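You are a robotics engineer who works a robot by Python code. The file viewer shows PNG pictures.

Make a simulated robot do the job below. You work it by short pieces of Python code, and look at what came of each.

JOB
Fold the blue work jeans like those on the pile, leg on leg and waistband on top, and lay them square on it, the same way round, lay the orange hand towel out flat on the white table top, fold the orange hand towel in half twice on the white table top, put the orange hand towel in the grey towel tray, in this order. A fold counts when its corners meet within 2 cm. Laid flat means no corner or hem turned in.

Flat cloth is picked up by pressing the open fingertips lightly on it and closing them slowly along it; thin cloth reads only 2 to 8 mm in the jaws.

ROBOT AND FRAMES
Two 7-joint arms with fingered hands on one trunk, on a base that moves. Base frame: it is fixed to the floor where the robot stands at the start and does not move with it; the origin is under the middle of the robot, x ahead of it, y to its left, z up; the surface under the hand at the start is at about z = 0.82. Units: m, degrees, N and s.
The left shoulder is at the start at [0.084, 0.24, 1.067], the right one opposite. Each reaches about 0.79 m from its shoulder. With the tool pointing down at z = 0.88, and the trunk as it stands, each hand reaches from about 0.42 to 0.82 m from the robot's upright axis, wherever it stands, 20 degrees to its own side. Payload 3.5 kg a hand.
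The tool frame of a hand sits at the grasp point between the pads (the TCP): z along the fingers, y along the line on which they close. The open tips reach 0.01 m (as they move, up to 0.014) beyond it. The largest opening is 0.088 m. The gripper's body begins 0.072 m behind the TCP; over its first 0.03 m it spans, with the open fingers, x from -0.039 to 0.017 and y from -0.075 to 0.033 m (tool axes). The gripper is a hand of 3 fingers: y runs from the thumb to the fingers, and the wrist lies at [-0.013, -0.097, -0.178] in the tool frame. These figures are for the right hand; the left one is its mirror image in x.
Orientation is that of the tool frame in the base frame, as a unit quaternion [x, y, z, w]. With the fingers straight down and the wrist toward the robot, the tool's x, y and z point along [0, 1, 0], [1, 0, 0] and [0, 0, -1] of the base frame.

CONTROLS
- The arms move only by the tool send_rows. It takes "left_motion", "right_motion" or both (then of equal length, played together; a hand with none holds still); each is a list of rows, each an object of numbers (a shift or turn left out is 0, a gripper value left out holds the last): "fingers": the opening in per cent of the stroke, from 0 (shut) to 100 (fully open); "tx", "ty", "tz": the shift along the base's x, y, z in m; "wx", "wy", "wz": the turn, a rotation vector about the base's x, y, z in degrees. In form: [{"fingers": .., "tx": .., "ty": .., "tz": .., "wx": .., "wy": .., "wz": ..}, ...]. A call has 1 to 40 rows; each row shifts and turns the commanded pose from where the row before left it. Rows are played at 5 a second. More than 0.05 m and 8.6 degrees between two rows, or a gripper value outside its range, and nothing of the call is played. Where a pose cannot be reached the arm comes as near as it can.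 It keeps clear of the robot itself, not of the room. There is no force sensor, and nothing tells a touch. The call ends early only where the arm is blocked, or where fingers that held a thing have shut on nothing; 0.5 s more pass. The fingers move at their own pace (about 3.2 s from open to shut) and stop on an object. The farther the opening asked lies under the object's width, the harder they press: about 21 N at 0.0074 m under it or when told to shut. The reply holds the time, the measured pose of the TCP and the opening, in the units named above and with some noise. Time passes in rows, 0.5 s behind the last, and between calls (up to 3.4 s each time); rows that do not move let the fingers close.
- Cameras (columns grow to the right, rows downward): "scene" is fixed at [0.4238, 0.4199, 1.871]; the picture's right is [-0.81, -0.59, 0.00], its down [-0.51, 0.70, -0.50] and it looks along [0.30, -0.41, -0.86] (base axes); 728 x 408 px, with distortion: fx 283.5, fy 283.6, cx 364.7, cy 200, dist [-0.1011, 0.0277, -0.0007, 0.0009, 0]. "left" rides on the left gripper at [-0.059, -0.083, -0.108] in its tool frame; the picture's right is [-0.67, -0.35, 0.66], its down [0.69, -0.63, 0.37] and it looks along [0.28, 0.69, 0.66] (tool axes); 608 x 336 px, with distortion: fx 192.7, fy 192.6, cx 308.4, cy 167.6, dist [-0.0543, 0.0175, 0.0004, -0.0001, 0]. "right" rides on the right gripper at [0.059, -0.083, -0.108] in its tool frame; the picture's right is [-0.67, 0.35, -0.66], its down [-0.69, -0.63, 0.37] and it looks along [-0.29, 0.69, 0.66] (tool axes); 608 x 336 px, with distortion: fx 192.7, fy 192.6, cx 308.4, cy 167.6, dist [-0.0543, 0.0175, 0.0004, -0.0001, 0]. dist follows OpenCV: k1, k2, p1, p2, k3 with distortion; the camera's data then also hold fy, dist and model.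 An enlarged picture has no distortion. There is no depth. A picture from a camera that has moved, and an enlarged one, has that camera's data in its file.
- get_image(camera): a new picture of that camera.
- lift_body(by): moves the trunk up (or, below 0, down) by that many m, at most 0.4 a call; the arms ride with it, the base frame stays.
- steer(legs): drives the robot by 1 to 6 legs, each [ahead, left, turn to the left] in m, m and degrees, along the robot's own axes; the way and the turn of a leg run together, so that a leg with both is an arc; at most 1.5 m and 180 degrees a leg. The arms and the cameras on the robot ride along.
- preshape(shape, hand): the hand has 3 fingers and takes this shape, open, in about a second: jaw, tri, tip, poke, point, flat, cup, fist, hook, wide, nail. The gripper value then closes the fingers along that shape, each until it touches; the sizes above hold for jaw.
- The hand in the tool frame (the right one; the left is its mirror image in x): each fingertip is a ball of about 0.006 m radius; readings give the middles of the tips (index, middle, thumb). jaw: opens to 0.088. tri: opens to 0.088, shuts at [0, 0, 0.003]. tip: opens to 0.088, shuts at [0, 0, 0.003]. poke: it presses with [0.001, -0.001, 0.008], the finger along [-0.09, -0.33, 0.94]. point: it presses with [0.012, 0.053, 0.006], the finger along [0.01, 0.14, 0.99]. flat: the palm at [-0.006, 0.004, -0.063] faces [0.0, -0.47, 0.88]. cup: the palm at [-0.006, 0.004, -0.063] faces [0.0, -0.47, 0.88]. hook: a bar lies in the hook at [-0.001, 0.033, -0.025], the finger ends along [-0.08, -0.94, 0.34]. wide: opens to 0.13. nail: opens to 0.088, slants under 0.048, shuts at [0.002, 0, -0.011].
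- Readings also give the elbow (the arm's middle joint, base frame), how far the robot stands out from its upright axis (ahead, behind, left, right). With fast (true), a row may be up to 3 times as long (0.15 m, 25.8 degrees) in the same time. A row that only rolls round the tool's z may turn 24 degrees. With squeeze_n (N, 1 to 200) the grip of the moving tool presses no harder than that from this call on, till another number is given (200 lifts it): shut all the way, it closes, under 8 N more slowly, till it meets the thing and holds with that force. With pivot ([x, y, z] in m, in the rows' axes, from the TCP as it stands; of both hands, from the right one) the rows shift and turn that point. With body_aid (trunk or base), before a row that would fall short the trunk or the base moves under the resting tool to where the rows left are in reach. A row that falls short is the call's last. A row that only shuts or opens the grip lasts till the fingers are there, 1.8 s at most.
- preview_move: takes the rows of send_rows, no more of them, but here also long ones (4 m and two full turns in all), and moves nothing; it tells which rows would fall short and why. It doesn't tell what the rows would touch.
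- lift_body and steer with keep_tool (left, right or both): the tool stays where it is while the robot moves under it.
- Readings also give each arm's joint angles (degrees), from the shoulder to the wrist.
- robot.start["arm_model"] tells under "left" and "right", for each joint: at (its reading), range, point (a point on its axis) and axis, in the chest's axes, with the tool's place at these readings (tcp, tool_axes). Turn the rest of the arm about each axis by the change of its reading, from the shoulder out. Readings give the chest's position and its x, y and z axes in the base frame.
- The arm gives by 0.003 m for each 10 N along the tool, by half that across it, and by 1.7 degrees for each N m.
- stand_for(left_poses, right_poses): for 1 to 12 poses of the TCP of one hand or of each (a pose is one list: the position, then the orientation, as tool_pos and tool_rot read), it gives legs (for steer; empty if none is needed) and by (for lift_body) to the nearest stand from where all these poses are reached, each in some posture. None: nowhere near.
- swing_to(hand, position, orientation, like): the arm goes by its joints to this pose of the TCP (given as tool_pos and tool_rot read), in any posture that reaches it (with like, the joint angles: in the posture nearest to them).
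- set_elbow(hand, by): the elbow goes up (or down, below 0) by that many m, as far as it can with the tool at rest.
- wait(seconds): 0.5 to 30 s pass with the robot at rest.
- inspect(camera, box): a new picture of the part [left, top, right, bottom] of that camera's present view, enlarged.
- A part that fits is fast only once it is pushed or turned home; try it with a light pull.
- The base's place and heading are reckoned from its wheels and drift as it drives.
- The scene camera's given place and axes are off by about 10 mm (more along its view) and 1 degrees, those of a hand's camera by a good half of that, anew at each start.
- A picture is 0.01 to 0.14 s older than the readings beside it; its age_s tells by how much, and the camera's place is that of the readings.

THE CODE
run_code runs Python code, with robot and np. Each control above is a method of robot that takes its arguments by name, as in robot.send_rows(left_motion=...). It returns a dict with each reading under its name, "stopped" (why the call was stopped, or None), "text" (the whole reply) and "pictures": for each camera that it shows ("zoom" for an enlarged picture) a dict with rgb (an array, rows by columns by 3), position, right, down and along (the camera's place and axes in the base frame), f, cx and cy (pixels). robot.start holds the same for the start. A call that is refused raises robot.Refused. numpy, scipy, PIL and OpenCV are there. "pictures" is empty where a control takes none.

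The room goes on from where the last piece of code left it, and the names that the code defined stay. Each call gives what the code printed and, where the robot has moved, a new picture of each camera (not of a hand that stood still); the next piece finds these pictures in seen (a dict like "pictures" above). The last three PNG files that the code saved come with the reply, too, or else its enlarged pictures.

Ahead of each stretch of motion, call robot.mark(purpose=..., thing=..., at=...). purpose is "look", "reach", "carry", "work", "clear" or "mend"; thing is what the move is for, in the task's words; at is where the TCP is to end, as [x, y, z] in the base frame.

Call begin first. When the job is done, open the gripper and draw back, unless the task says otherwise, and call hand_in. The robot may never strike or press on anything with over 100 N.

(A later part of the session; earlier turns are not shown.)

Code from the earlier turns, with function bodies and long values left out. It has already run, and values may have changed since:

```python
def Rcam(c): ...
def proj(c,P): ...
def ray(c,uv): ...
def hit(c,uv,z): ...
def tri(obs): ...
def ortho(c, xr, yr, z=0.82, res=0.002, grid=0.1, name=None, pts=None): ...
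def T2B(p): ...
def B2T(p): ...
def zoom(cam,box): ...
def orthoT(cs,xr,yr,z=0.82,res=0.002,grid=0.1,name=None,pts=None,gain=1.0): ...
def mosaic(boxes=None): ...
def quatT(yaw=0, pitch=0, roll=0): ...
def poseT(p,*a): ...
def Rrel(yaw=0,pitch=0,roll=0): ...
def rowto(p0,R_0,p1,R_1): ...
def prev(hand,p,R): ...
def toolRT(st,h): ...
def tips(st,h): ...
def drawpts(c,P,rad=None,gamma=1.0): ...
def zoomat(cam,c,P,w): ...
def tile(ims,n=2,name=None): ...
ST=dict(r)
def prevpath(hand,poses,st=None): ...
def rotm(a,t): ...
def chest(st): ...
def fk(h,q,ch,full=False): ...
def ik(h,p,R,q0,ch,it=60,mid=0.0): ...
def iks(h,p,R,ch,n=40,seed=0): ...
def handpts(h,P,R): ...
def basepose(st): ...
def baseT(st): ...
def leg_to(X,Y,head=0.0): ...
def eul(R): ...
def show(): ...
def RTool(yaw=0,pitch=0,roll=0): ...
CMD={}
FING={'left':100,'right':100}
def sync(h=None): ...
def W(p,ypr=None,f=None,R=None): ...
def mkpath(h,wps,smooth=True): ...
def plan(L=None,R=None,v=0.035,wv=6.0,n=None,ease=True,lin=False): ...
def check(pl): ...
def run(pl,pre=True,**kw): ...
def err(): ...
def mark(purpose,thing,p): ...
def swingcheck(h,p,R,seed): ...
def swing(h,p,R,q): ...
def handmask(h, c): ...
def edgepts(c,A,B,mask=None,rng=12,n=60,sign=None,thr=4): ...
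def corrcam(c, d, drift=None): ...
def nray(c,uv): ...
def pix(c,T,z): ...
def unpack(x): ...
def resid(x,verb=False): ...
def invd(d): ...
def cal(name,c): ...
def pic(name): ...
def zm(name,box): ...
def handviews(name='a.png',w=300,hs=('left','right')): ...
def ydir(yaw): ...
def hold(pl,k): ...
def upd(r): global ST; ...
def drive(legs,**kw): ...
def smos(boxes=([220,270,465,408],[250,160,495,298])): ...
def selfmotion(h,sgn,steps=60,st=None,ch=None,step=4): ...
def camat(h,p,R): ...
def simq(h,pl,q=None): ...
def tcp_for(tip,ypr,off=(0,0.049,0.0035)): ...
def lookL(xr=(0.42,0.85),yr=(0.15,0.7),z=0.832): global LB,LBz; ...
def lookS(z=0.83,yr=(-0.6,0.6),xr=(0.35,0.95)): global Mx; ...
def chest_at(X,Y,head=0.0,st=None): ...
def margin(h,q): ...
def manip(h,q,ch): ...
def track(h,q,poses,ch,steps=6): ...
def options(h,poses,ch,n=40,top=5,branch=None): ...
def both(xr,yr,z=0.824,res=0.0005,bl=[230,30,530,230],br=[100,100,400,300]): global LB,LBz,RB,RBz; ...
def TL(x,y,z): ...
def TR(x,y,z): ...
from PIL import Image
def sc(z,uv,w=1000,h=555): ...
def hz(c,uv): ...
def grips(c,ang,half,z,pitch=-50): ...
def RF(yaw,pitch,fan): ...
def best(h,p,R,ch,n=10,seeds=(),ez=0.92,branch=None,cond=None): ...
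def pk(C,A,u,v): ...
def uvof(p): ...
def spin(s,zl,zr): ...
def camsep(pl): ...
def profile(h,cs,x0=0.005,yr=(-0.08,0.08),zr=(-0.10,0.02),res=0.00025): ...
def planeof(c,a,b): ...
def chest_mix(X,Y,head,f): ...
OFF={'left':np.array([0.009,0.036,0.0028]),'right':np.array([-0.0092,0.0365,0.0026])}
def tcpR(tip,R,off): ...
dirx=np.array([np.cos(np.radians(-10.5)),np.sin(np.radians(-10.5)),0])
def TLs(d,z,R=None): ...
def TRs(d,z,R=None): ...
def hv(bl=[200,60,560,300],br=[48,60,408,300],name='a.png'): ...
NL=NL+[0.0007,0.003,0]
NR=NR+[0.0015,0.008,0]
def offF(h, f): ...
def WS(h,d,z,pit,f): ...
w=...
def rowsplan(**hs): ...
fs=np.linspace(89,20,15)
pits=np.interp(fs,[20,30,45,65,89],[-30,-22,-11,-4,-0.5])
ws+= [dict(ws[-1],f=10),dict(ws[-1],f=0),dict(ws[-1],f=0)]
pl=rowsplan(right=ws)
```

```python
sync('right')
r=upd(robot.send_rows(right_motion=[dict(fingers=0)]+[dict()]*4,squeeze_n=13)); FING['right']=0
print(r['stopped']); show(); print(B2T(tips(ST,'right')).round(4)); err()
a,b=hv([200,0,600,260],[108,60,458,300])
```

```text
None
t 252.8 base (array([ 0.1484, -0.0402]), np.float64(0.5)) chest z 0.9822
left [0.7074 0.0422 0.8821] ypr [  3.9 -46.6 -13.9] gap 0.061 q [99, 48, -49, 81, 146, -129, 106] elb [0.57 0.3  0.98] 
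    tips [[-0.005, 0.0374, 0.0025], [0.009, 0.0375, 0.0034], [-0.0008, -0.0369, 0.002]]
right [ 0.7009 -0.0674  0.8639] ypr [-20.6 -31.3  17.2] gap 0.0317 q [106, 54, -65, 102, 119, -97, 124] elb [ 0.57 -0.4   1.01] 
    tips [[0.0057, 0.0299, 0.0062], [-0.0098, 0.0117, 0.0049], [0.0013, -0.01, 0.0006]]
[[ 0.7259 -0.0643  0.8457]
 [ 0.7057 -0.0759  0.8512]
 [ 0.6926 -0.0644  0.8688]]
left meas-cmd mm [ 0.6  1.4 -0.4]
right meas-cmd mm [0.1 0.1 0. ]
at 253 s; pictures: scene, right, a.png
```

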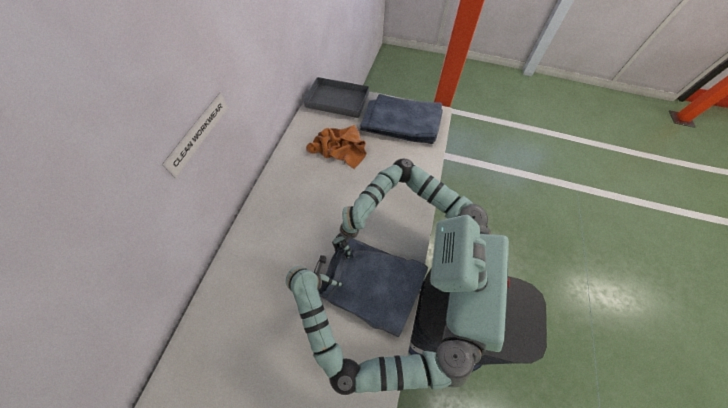

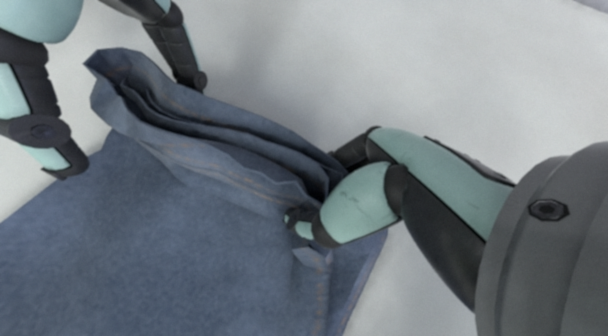

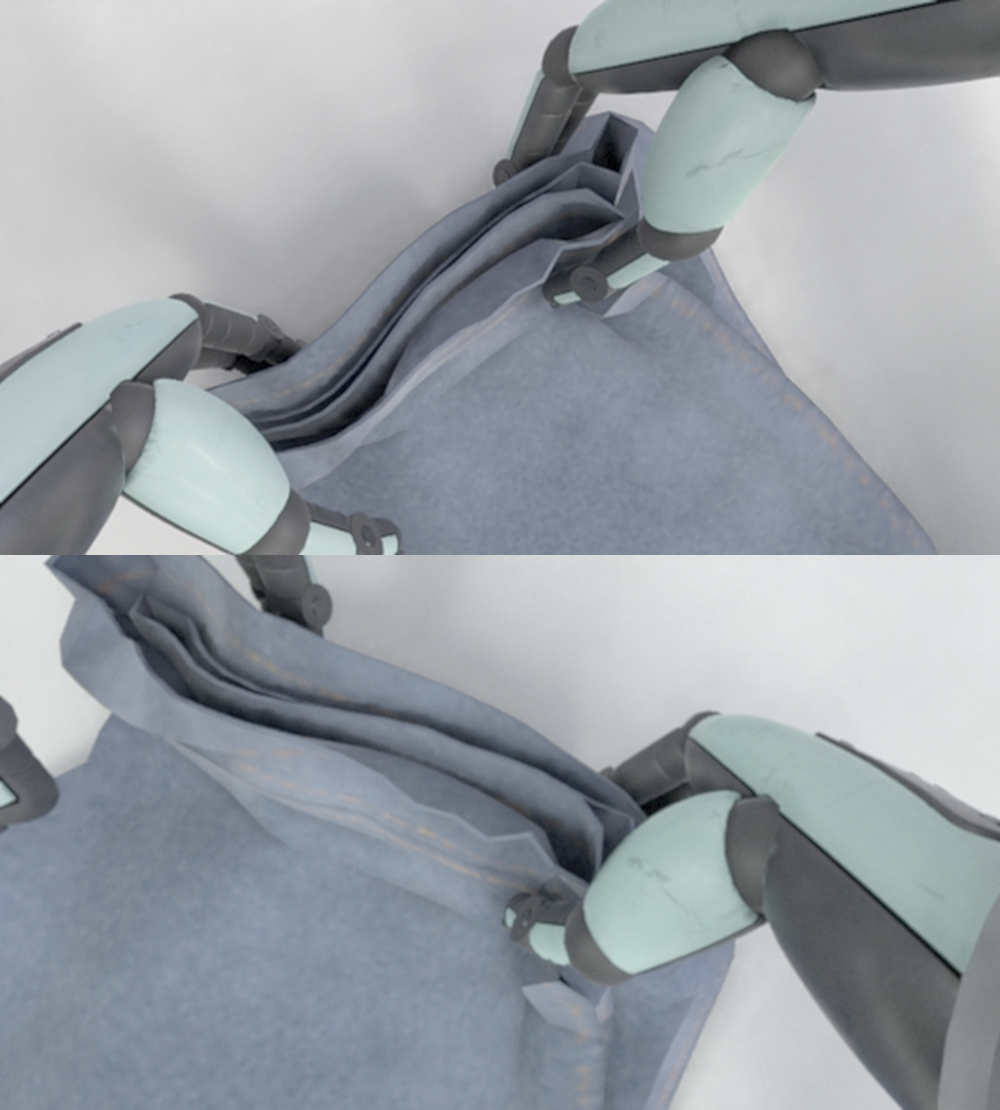

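```python
p,Rm=CMD['right']; pT=B2T(p)
mark('mend','blue work jeans',pT+dirx*0.012+[0,0,0.035])
pl=plan(R=[W(pT+dirx*0.012+[0,0,0.035],R=RF(-10.5,-40,20),f=0)],n=7); run(pl); show(); print(B2T(tips(ST,'right')).round(4)); err()
a,b=hv([250,0,550,180],[108,60,458,300])
z3=zm('scene',[300,222,380,292]); drawpts(z3,[],gamma=0.55).resize((1200,675),Image.LANCZOS).save('b.png')
```

```text
t 254.6 base (array([ 0.1483, -0.0402]), np.float64(0.5)) chest z 0.9822
left [0.7072 0.0424 0.8822] ypr [  3.8 -46.6 -14. ] gap 0.0597 q [99, 48, -49, 80, 146, -128, 105] elb [0.57 0.3  0.98] 
    tips [[-0.005, 0.0374, 0.0025], [0.009, 0.0375, 0.0034], [-0.0008, -0.0369, 0.002]]
right [ 0.7118 -0.0694  0.8986] ypr [-23.5 -41.6  15.4] gap 0.0314 q [110, 52, -65, 89, 135, -104, 119] elb [ 0.57 -0.38  1.03] 
    tips [[0.0047, 0.031, 0.0061], [-0.0098, 0.0117, 0.0049], [0.002, -0.0098, 0.0009]]
[[ 0.7338 -0.0667  0.8756]
 [ 0.7143 -0.0774  0.885 ]
 [ 0.7047 -0.0659  0.9048]]
left meas-cmd mm [ 0.4  1.6 -0.3]
right meas-cmd mm [-0.8  0.3 -0.3]
at 255 s; pictures: scene, right, a.png, b.png
```

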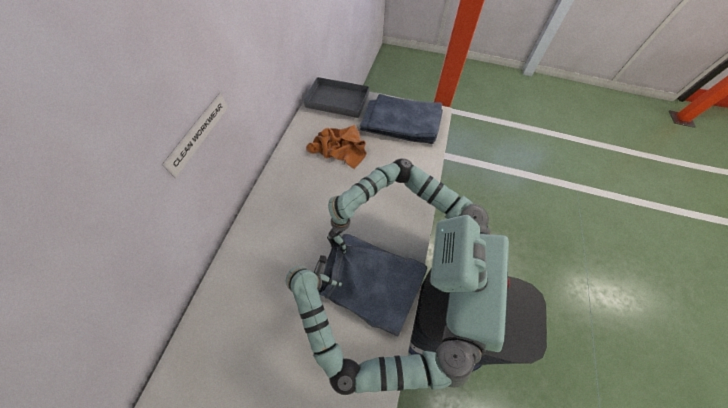

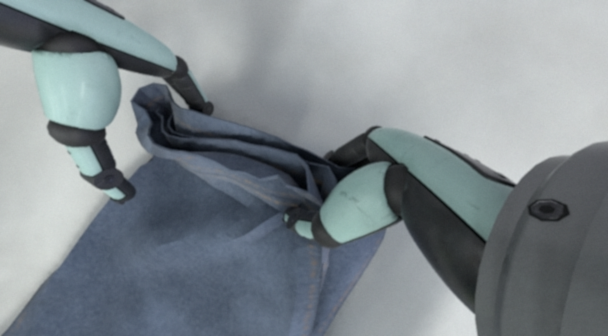

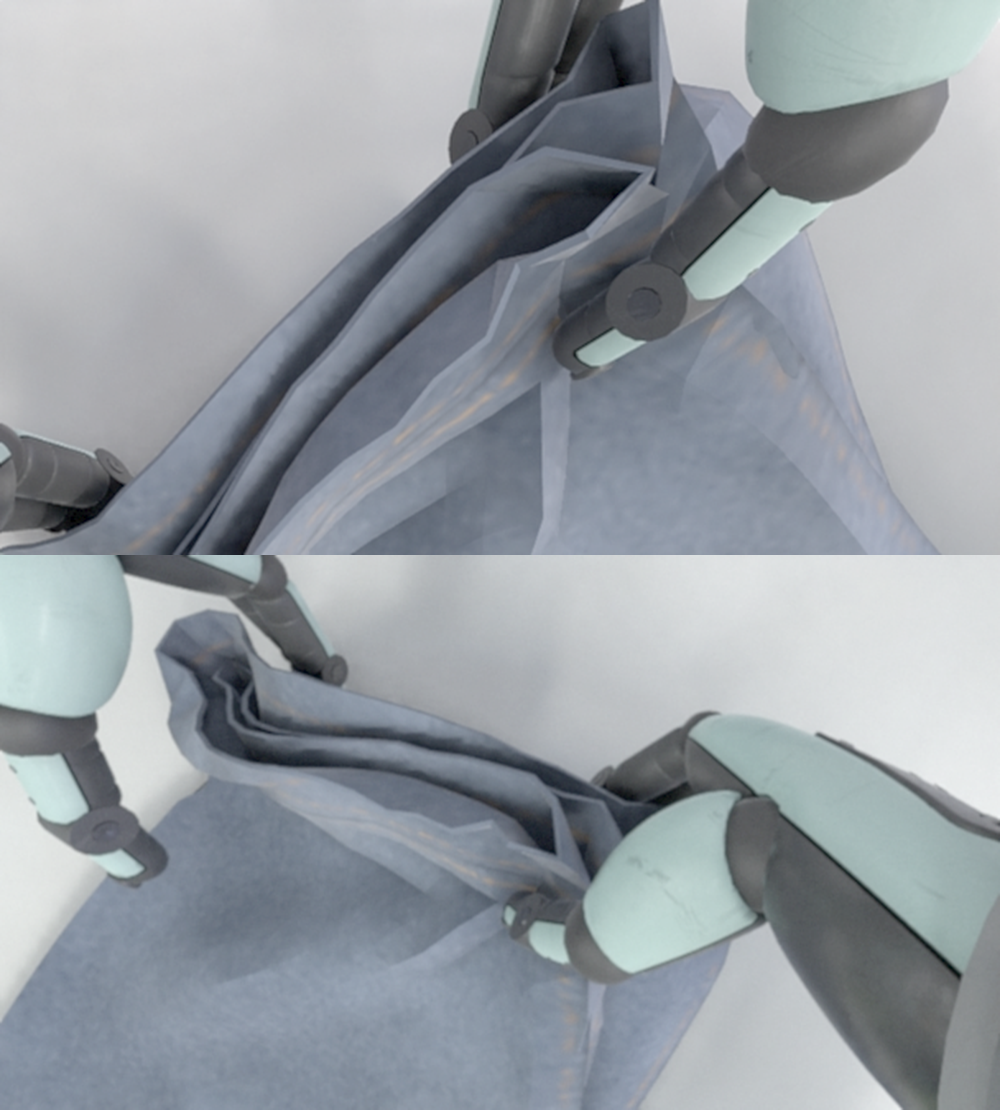

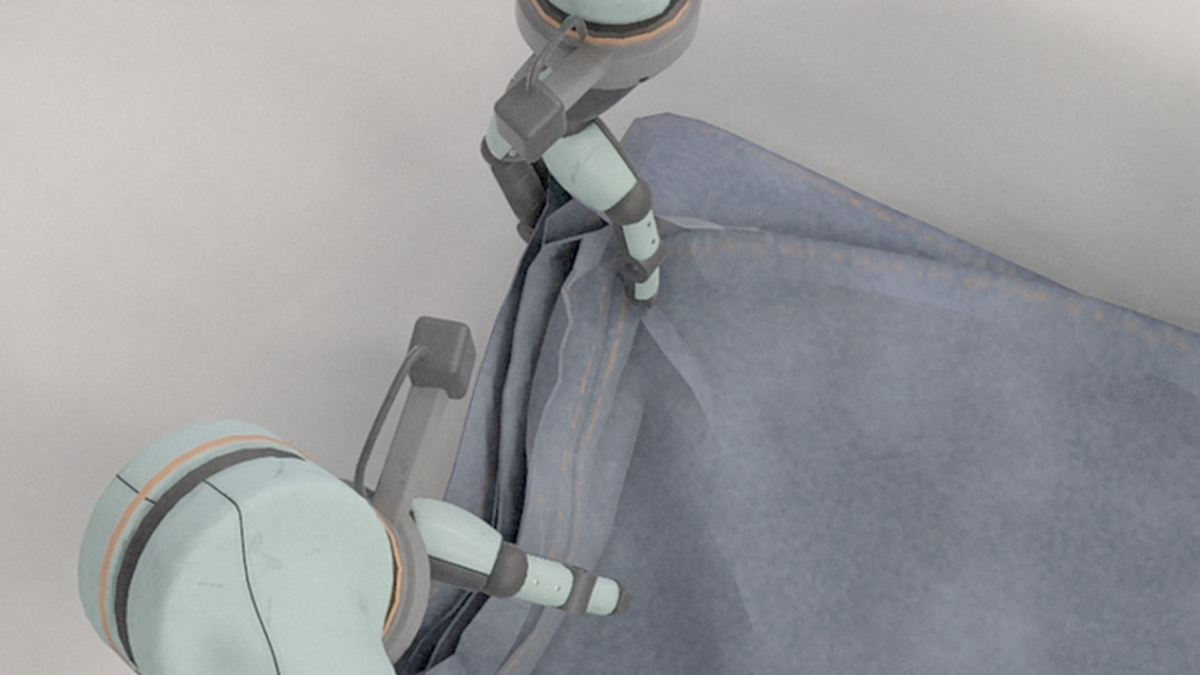

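```python
for u,v in [((728,92),(668,113)),((675,84),(637,119))]:
    P,e=tri([(a,sc(a,u)),(z3,sc(z3,v,1200,675))]);print('knee corner',B2T(P).round(4),np.round(e,4))
z1=zm('left',[425,0,505,60]);z2=zm('right',[340,190,420,270])
tile([drawpts(z,[],gamma=0.55).resize((1000,555),Image.LANCZOS) for z in (z1,z2)],1,'a.png')
lookS(0.84,(-0.3,0.3),(0.33,0.9))
```

```text
knee corner [ 0.7207 -0.1631  0.8598] [0.0002 0.0002]
knee corner [ 0.7327 -0.1591  0.8548] [0.0006 0.0006]
at 255 s; pictures: a.png, b.png
```

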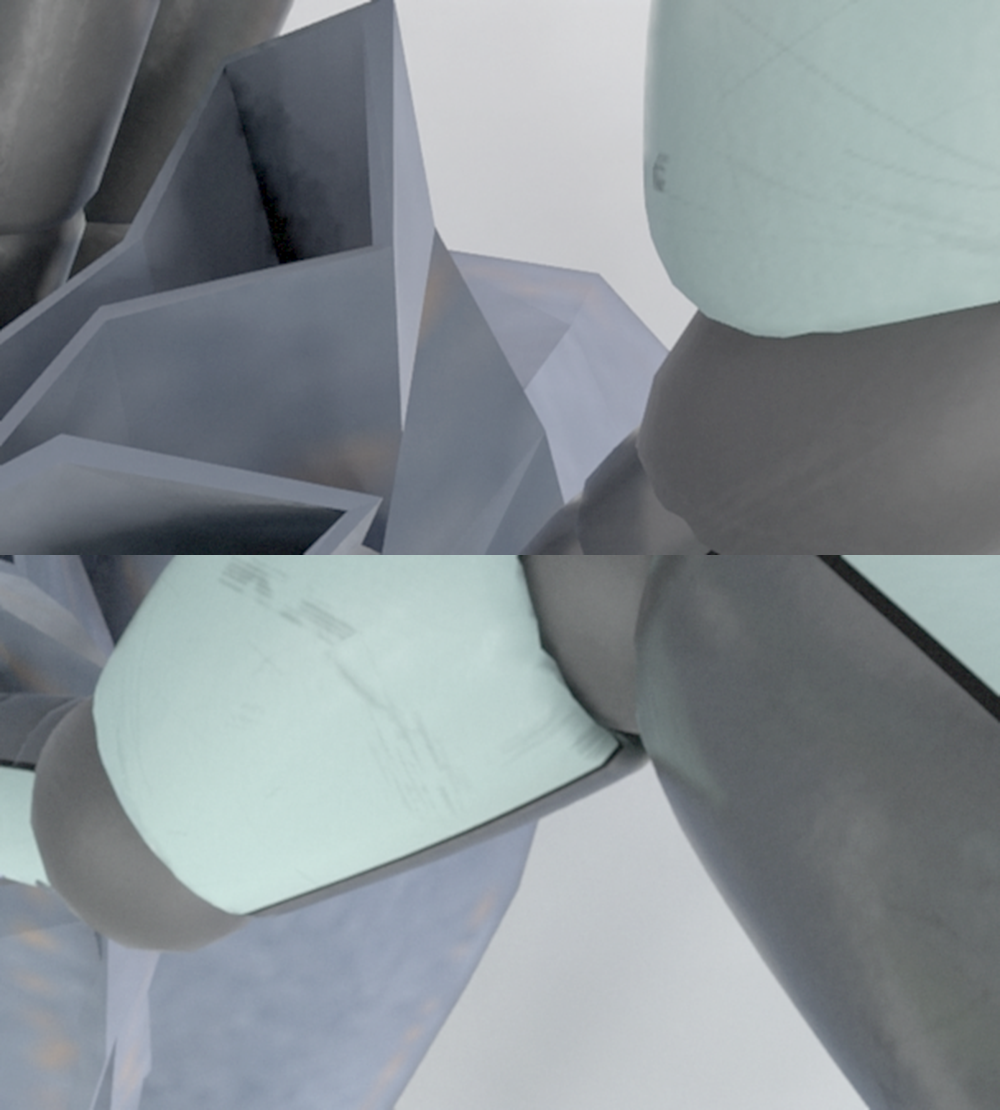

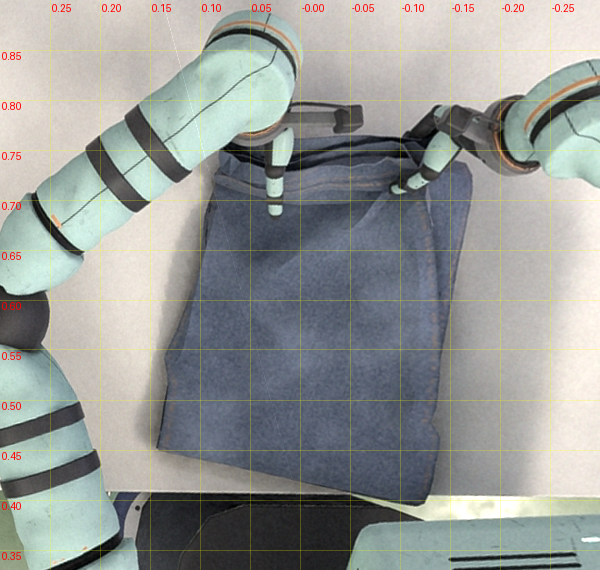

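```python
p,Rm=CMD['right']; pT=B2T(p)
mark('mend','blue work jeans',B2T(WS('left',0.0,0.832,-45,100)['p']))
pl=plan(L=[WS('left',-0.045,0.853,-45,85),WS('left',-0.015,0.846,-45,100),WS('left',0.0,0.832,-45,100)],
        R=[W(pT+[0,0,0.008]),W(pT+[0,0,0.016]),W(pT+[0,0,0.02])],v=0.008)
run(pl); show(); print(B2T(tips(ST,'left')).round(4)); err()
a,b=hv([200,0,600,260],[108,40,458,280])
z3=zm('scene',[295,222,385,302]); drawpts(z3,[],gamma=0.55).resize((1200,675),Image.LANCZOS).save('b.png')
```

```text
t 257.1 base (array([ 0.1484, -0.0402]), np.float64(0.5)) chest z 0.9822
left [0.7591 0.0329 0.8708] ypr [  3.9 -46.6 -13.8] gap 0.0817 q [103, 39, -50, 61, 141, -131, 96] elb [0.59 0.25 0.98] 
    tips [[-0.0056, 0.0484, 0.003], [0.0089, 0.0502, 0.0031], [0.0003, -0.05, 0.0018]]
right [ 0.7127 -0.0698  0.9184] ypr [-23.4 -41.5  15.4] gap 0.0312 q [113, 52, -65, 88, 138, -106, 120] elb [ 0.57 -0.38  1.04] 
    tips [[0.0054, 0.0323, 0.0059], [-0.0098, 0.0117, 0.0049], [0.002, -0.0088, 0.0013]]
[[0.7911 0.0207 0.836 ]
 [0.7913 0.0345 0.8312]
 [0.723  0.0391 0.9048]]
left meas-cmd mm [ 0.8  1.6 -0.3]
right meas-cmd mm [ 0.1 -0.2 -0.5]
at 260 s; pictures: scene, right, left, a.png, b.png
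```

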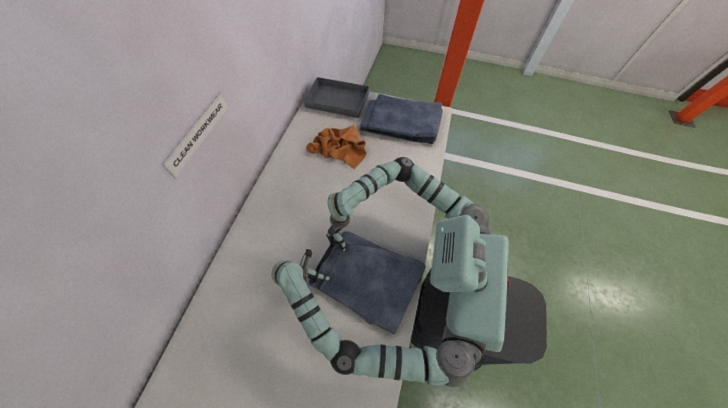

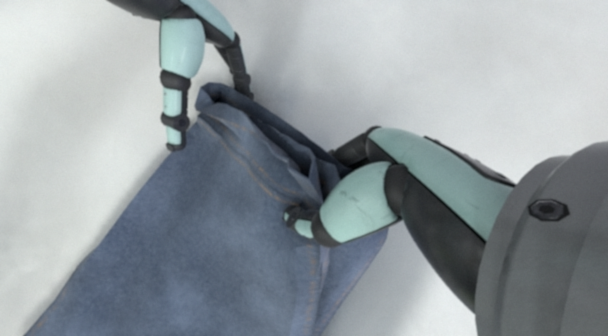

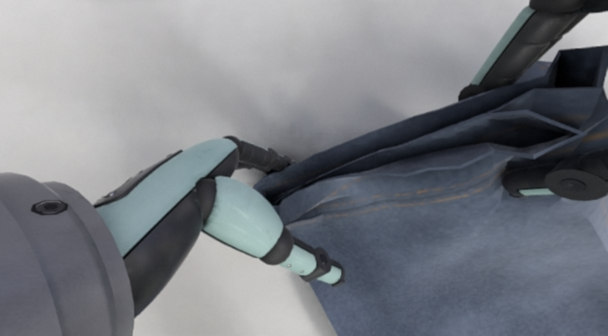

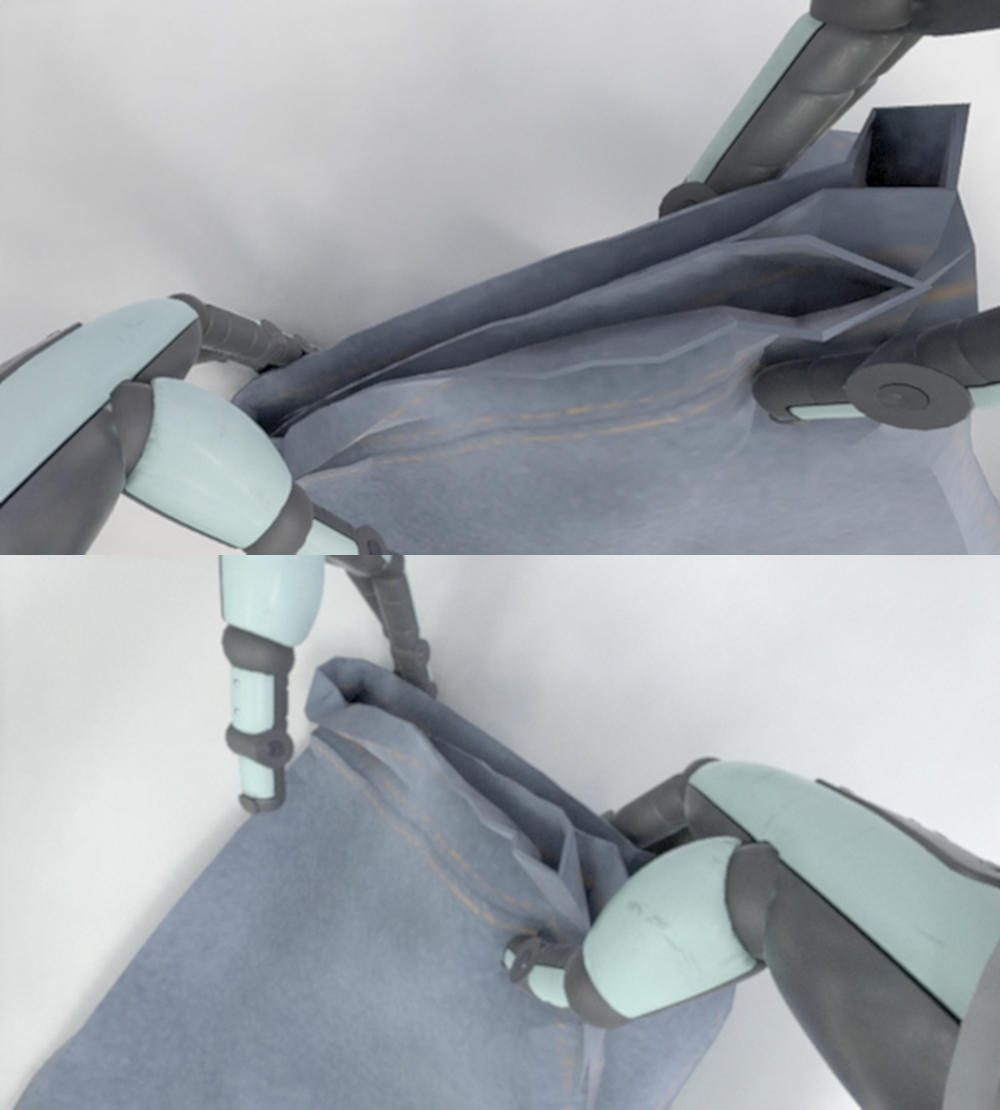

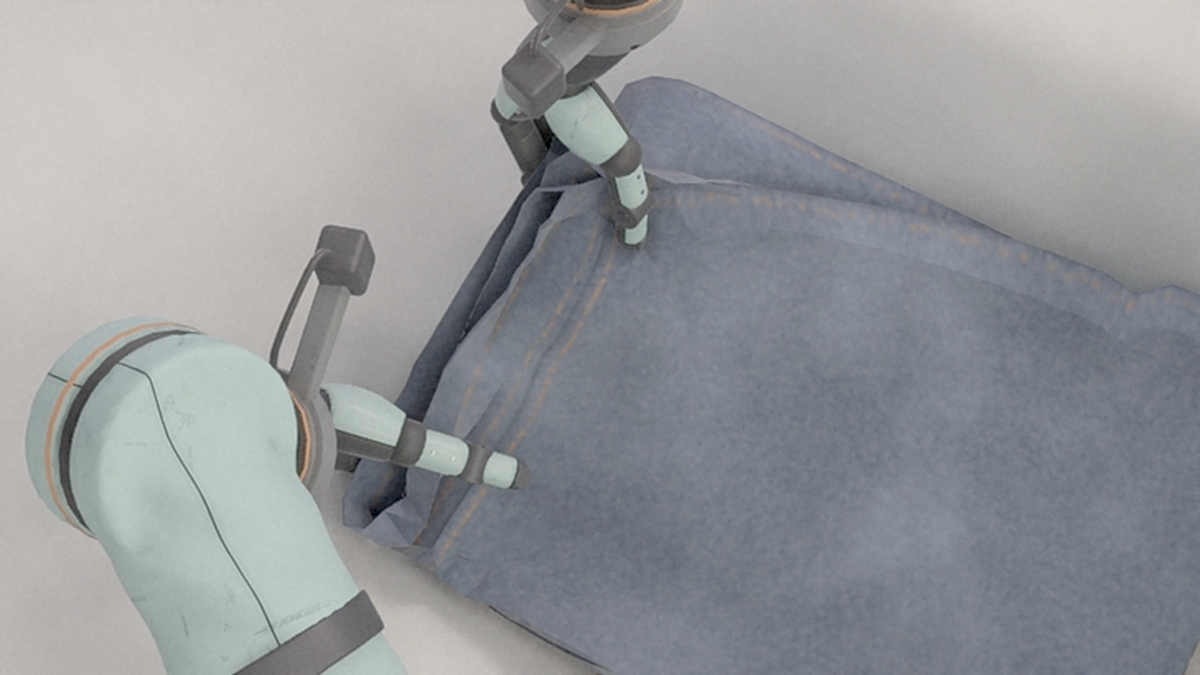

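```python
for nm,u,v in [('wl1',(335,659-555),(346,522)),('wl2',(309,718-555),(385,540)),('base l',(312,735-555),(430,548))]:
    P,e=tri([(b,sc(b,u)),(z3,sc(z3,v,1200,675))]);print(nm,B2T(P).round(4),np.round(e,4))
n2,d2=planeof(b,sc(b,(440,700-555)),sc(b,(600,818-555)))
for uv in [(320,350),(420,305),(560,252)]:
    v=ray(a,sc(a,uv));p=np.array(a['position']);t=(d2-n2@p)/(n2@v);print('edge',B2T(p+t*v).round(4))
P,e=tri([(a,sc(a,(835,131))),(z3,sc(z3,(625,87),1200,675))]);print('knee',B2T(P).round(4),e)
for h in ('left','right'): 
    p,Rm=toolRT(ST,h); print(h,'cam',B2T(p+Rm@[0.059*(1 if h=='right' else -1),-0.083,-0.108]).round(3))
z1=zm('left',[240,130,340,190]);z2=zm('right',[200,65,290,125])
tile([drawpts(z,[],gamma=0.5).resize((1000,555),Image.LANCZOS) for z in (z1,z2)],1,'a.png')
```

```text
wl1 [0.7906 0.0607 0.8676] [0.0008 0.0008]
wl2 [0.7667 0.0628 0.8665] [0.0063 0.0063]
base l [0.7545 0.0603 0.8613] [0.0003 0.0003]
edge [0.7892 0.0147 0.8787]
edge [ 0.7778 -0.0192  0.8893]
edge [ 0.7647 -0.0507  0.9111]
knee [ 0.7318 -0.1526  0.8858] [0.0019431636861318258, 0.0019431636861319127]
left cam [0.782 0.009 1.016]
right cam [ 0.73  -0.054  1.065]
at 262 s; pictures: a.png
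```

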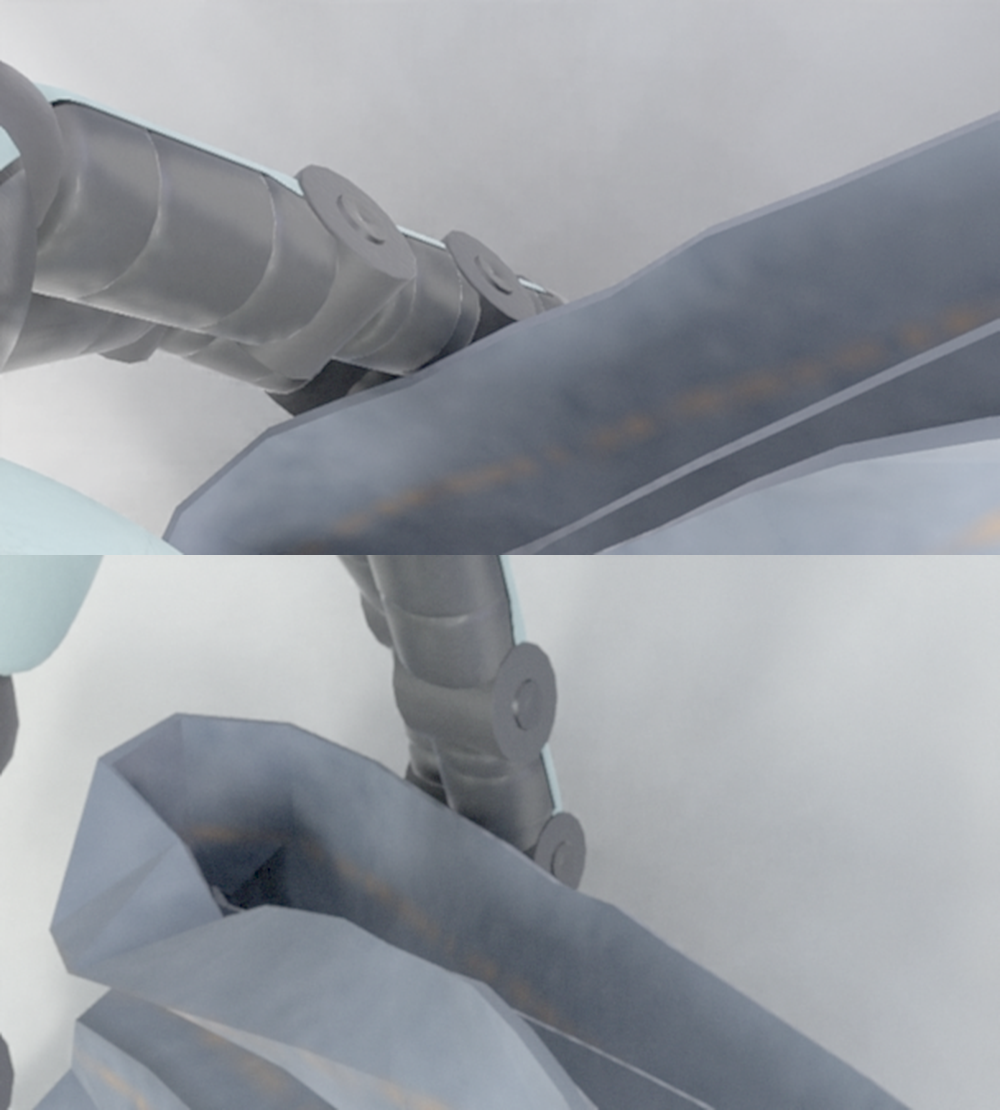

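```python
FAN={'left':-28,'right':28}
def WS(h,d,z,pit,f,dy=0.0,fan=None):
    R=RF(-10.5,pit,FAN[h] if fan is None else fan); N=NL if h=='left' else NR
    return W(tcpR(N+dirx*d+[0,dy,z],R,offF(h,f)),R=R,f=f)
p,Rm=CMD['right']; pT=B2T(p)
mark('reach','blue work jeans',B2T(WS('left',-0.058,0.845,-45,100,-0.024)['p']))
pl=plan(L=[WS('left',-0.003,0.829,-45,100,-0.018,-26),WS('left',-0.03,0.828,-45,100,-0.024),WS('left',-0.05,0.833,-45,100,-0.024),WS('left',-0.058,0.846,-45,100,-0.024)],
        R=[W(pT+[0,0,0.014]),W(pT+[0,0,0.02]),W(pT+[0,0,0.02]),W(pT+[0,0,0.02])],v=0.009,wv=3)
print(check(pl),camsep(pl)); run(pl); show(); print(B2T(tips(ST,'left')).round(4)); err()
a,b=hv([200,0,600,260],[108,40,458,280])
z3=zm('scene',[295,222,385,302]); drawpts(z3,[],gamma=0.55).resize((1200,675),Image.LANCZOS).save('b.png')
```

```text
['every row is in reach'] [0.096, 0.098, 0.102, 0.102, 0.1, 0.098, 0.096, 0.094, 0.091, 0.087, 0.085]
t 266.0 base (array([ 0.1484, -0.0402]), np.float64(0.5)) chest z 0.9821
left [0.7026 0.0205 0.8853] ypr [  9.9 -48.3 -19. ] gap 0.0809 q [97, 48, -47, 84, 143, -121, 108] elb [0.57 0.31 0.97] 
    tips [[-0.0061, 0.0523, 0.0006], [0.0089, 0.0502, 0.0031], [0.0003, -0.05, 0.0018]]
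right [ 0.7129 -0.0693  0.9388] ypr [-23.4 -41.5  15.4] gap 0.0312 q [116, 52, -65, 86, 141, -108, 120] elb [ 0.57 -0.38  1.06] 
    tips [[0.0054, 0.0323, 0.0059], [-0.0098, 0.0117, 0.0049], [0.002, -0.0088, 0.0013]]
[[0.7396 0.008  0.85  ]
 [0.734  0.0214 0.845 ]
 [0.6664 0.0264 0.9194]]
left meas-cmd mm [ 0.4  1.9 -0.5]
right meas-cmd mm [ 0.3  0.3 -0.1]
at 266 s; pictures: scene, right, left, a.png, b.png
```

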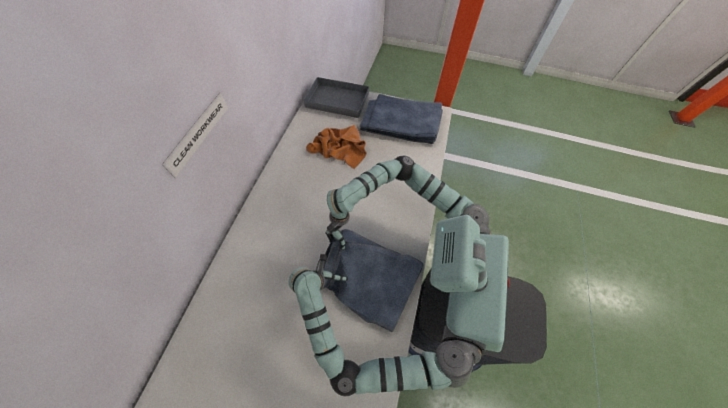

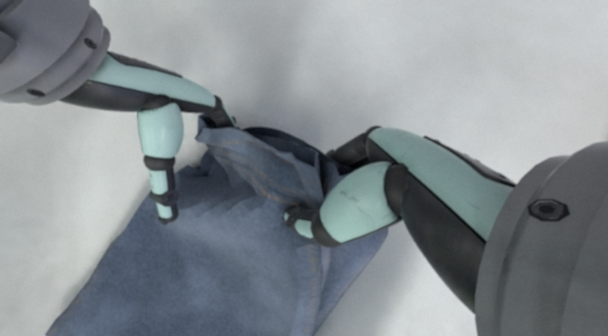

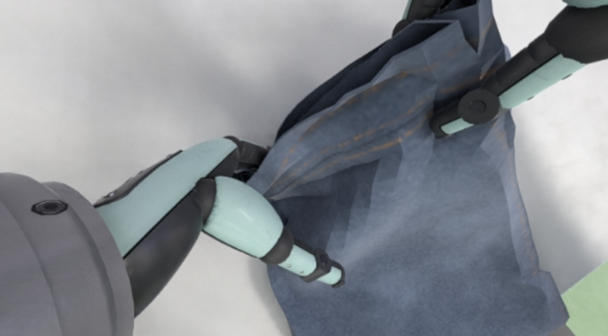

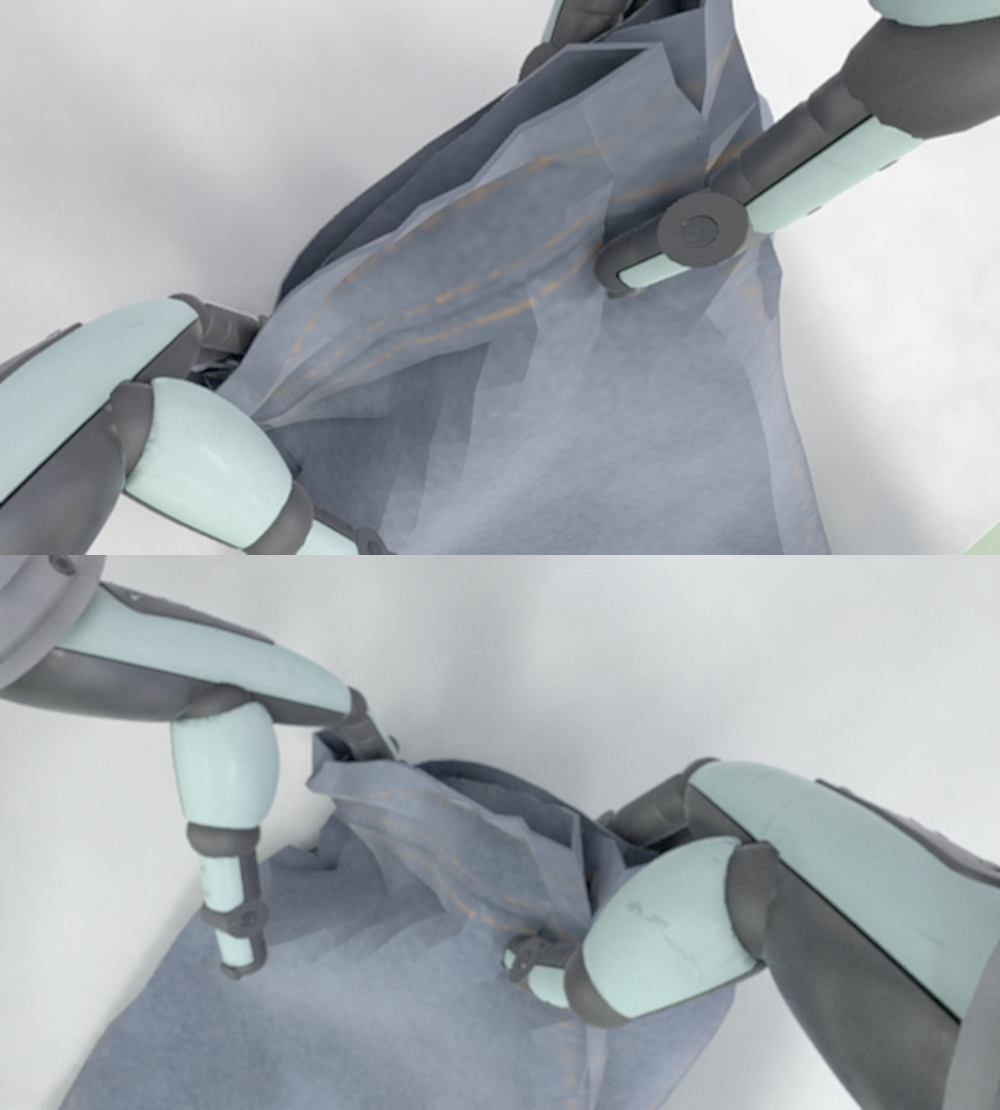

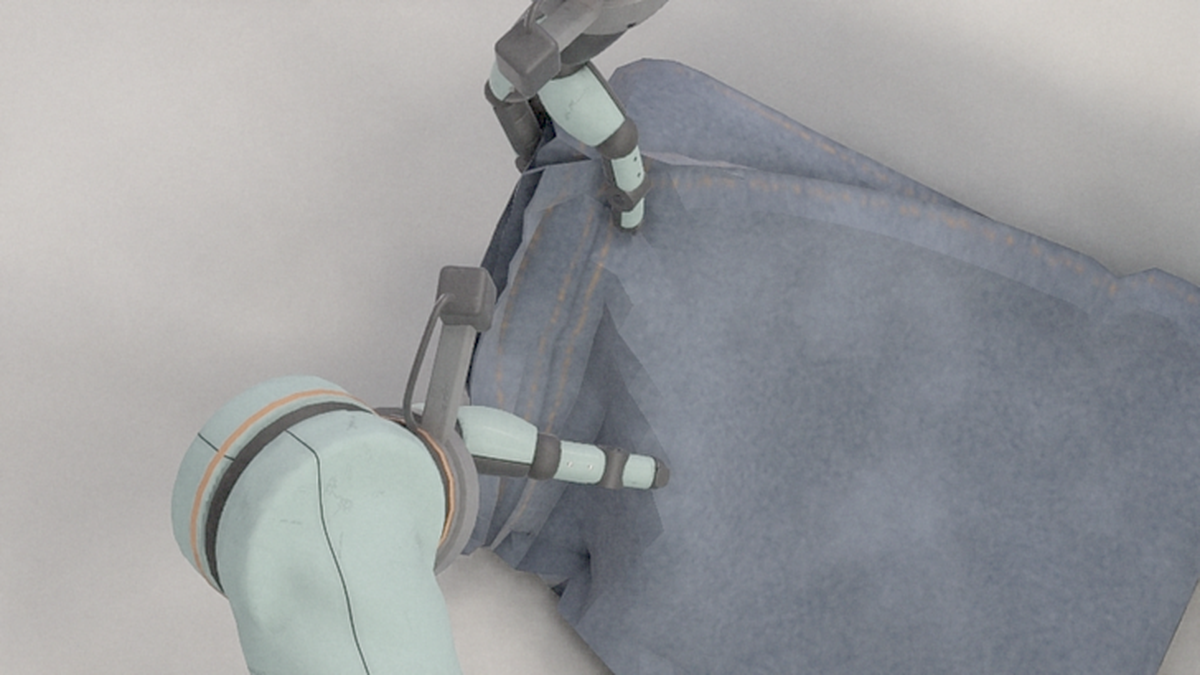

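```python
pl=plan(L=[WS('left',-0.058,0.872,-47,100,-0.024),WS('left',-0.064,0.898,-47,100,-0.024)],v=0.009,wv=3)
print(check(pl)); run(pl); print(B2T(tips(ST,'left')).round(4)); err()
a,b=hv([200,0,600,260],[108,20,458,260])
z3=zm('scene',[295,222,385,302]); drawpts(z3,tips(ST,'left'),0.006,gamma=0.55).resize((1200,675),Image.LANCZOS).save('b.png')
```

```text
['every row is in reach']
[[0.7235 0.0104 0.9085]
 [0.7288 0.0226 0.8972]
 [0.6634 0.0273 0.9735]]
left meas-cmd mm [ 0.9  2.1 -0.4]
right meas-cmd mm [ 0.3  0.3 -0.1]
at 271 s; pictures: scene, left, a.png, b.png
```

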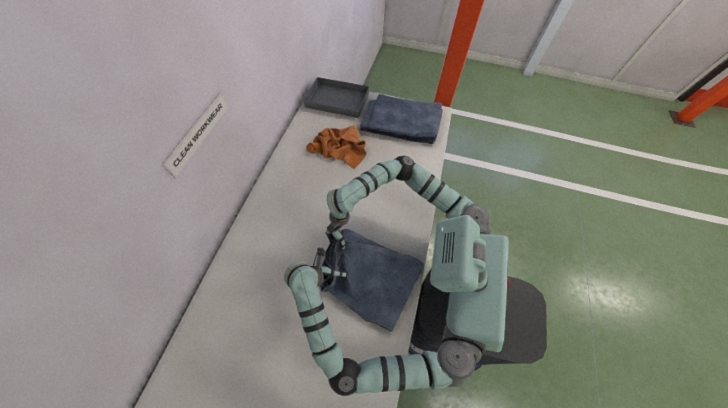

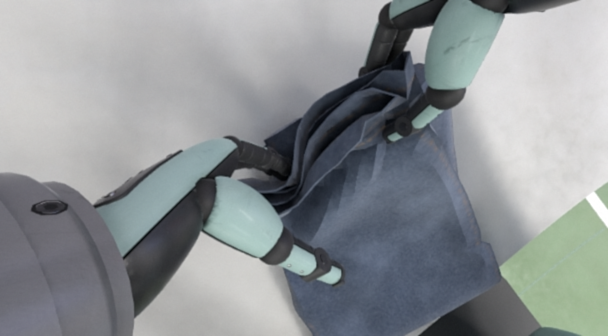

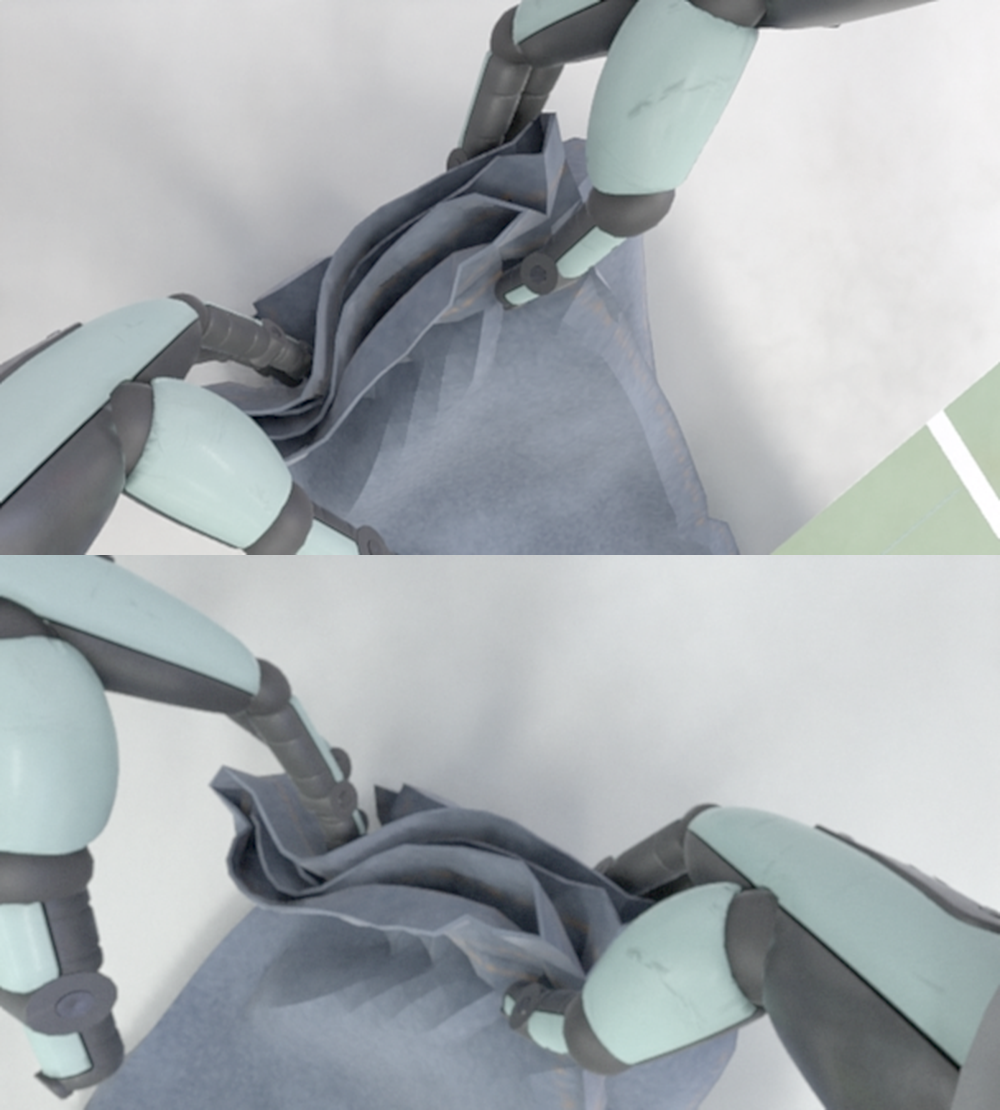

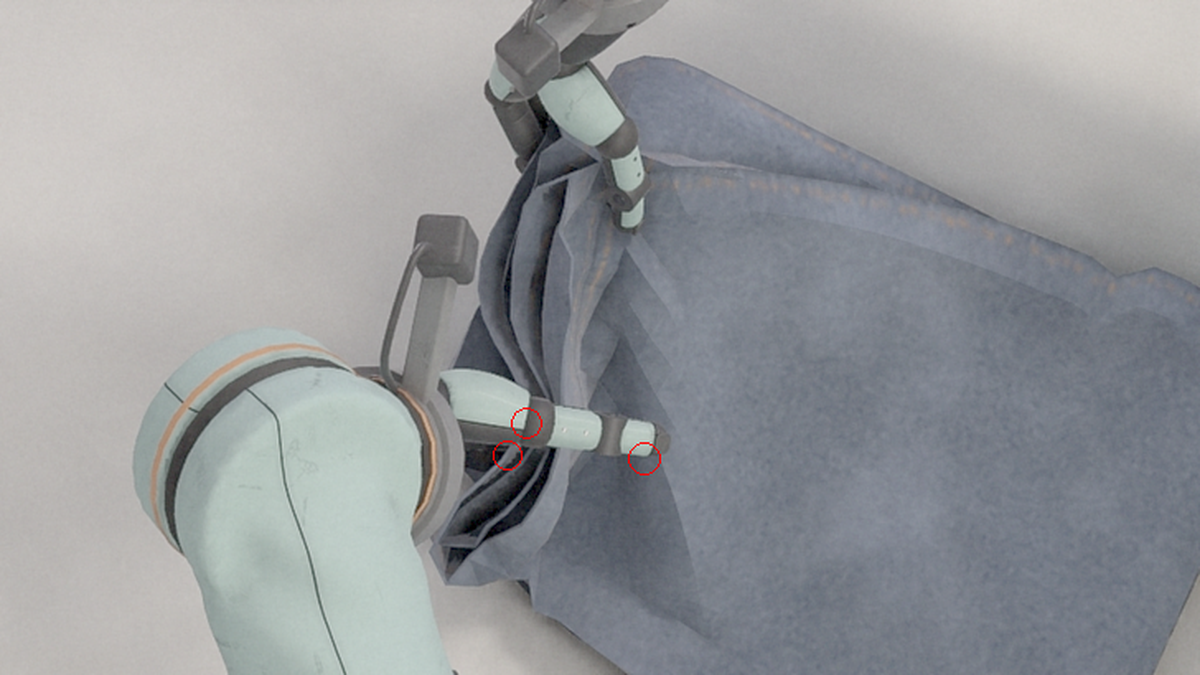

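```python
z1=zm('left',[245,105,335,185]);z2=zm('right',[215,90,295,140])
tile([drawpts(z,[],gamma=0.5).resize((1000,555),Image.LANCZOS) for z in (z1,z2)],1,'a.png')
for u in [(254,303),(259,290)]:
  for v in [(376,787-555),(407,786-555)]:
    P,e=tri([(a,sc(a,u)),(b,sc(b,v))]);print(u,v,B2T(P).round(4),np.round(e,4))
P,e=tri([(b,sc(b,(222,768-555))),(z3,sc(z3,(430,543),1200,675))]);print('waist l',B2T(P).round(4),e)
```

```text
(254, 303) (376, 232) [0.7595 0.0171 0.9171] [0.0024 0.0024]
(254, 303) (407, 231) [0.7685 0.019  0.8823] [0.0002 0.0002]
(259, 290) (376, 232) [0.7587 0.0117 0.9299] [0.0037 0.0037]
(259, 290) (407, 231) [0.7669 0.0127 0.8995] [0.0016 0.0016]
waist l [0.7425 0.0693 0.9214] [0.0005007165442898522, 0.0005007165442899364]
at 274 s; pictures: a.png
```

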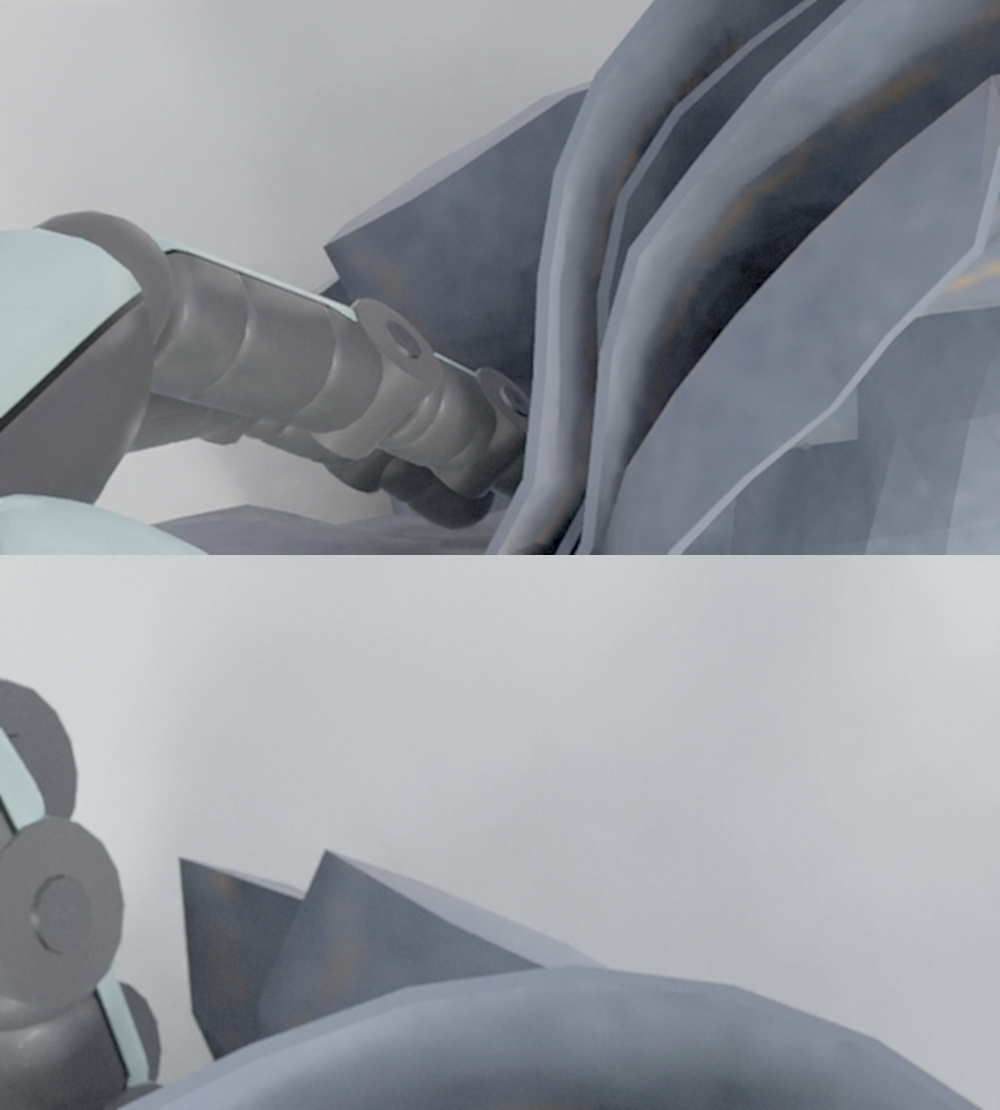

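```python
n2,d2=planeof(z2,sc(z2,(327,851-555)),sc(z2,(545,966-555)))
for uv in [(326,246),(450,170),(580,92)]:
    v=ray(z1,sc(z1,uv));p=np.array(z1['position']);t=(d2-n2@p)/(n2@v);print('nose',B2T(p+t*v).round(4))
def WT(h,tip,pit,f,fan=None,yaw=-10.5):
    R=RF(yaw,pit,FAN[h] if fan is None else fan); return W(tcpR(tip,R,offF(h,f)),R=R,f=f)
FAN['left']=-32
pl=plan(L=[WT('left',(0.765,0.018,0.903),-45,100,-29),WT('left',(0.797,0.008,0.89),-44,100,-30),WT('left',(0.795,-0.004,0.855),-44,100),WT('left',(0.763,-0.006,0.846),-44,100)],v=0.012,wv=3)
print(check(pl),camsep(pl)); print(simq('left',pl)[-4:]); print(B2T(pl['left']['p'][-1]))
```

```text
nose [0.7781 0.0221 0.8295]
nose [ 0.7707 -0.0039  0.8583]
nose [ 0.7657 -0.0269  0.874 ]
Traceback (most recent call last):
  File "code136", line 8, in <module>
    print(check(pl),camsep(pl)); print(simq('left',pl)[-4:]); print(B2T(pl['left']['p'][-1]))
                    ~~~~~~^^^^
  File "code111", line 10, in camsep
    a=pl['left']['p'][i]+pl['left']['R'][i]@[-0.059,-0.083,-0.108]; b=pl['right']['p'][i]+pl['right']['R'][i]@[0.059,-0.083,-0.108]
                                                                      ~~^^^^^^^^^
KeyError: 'right'
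at 276 s; pictures: scene
```

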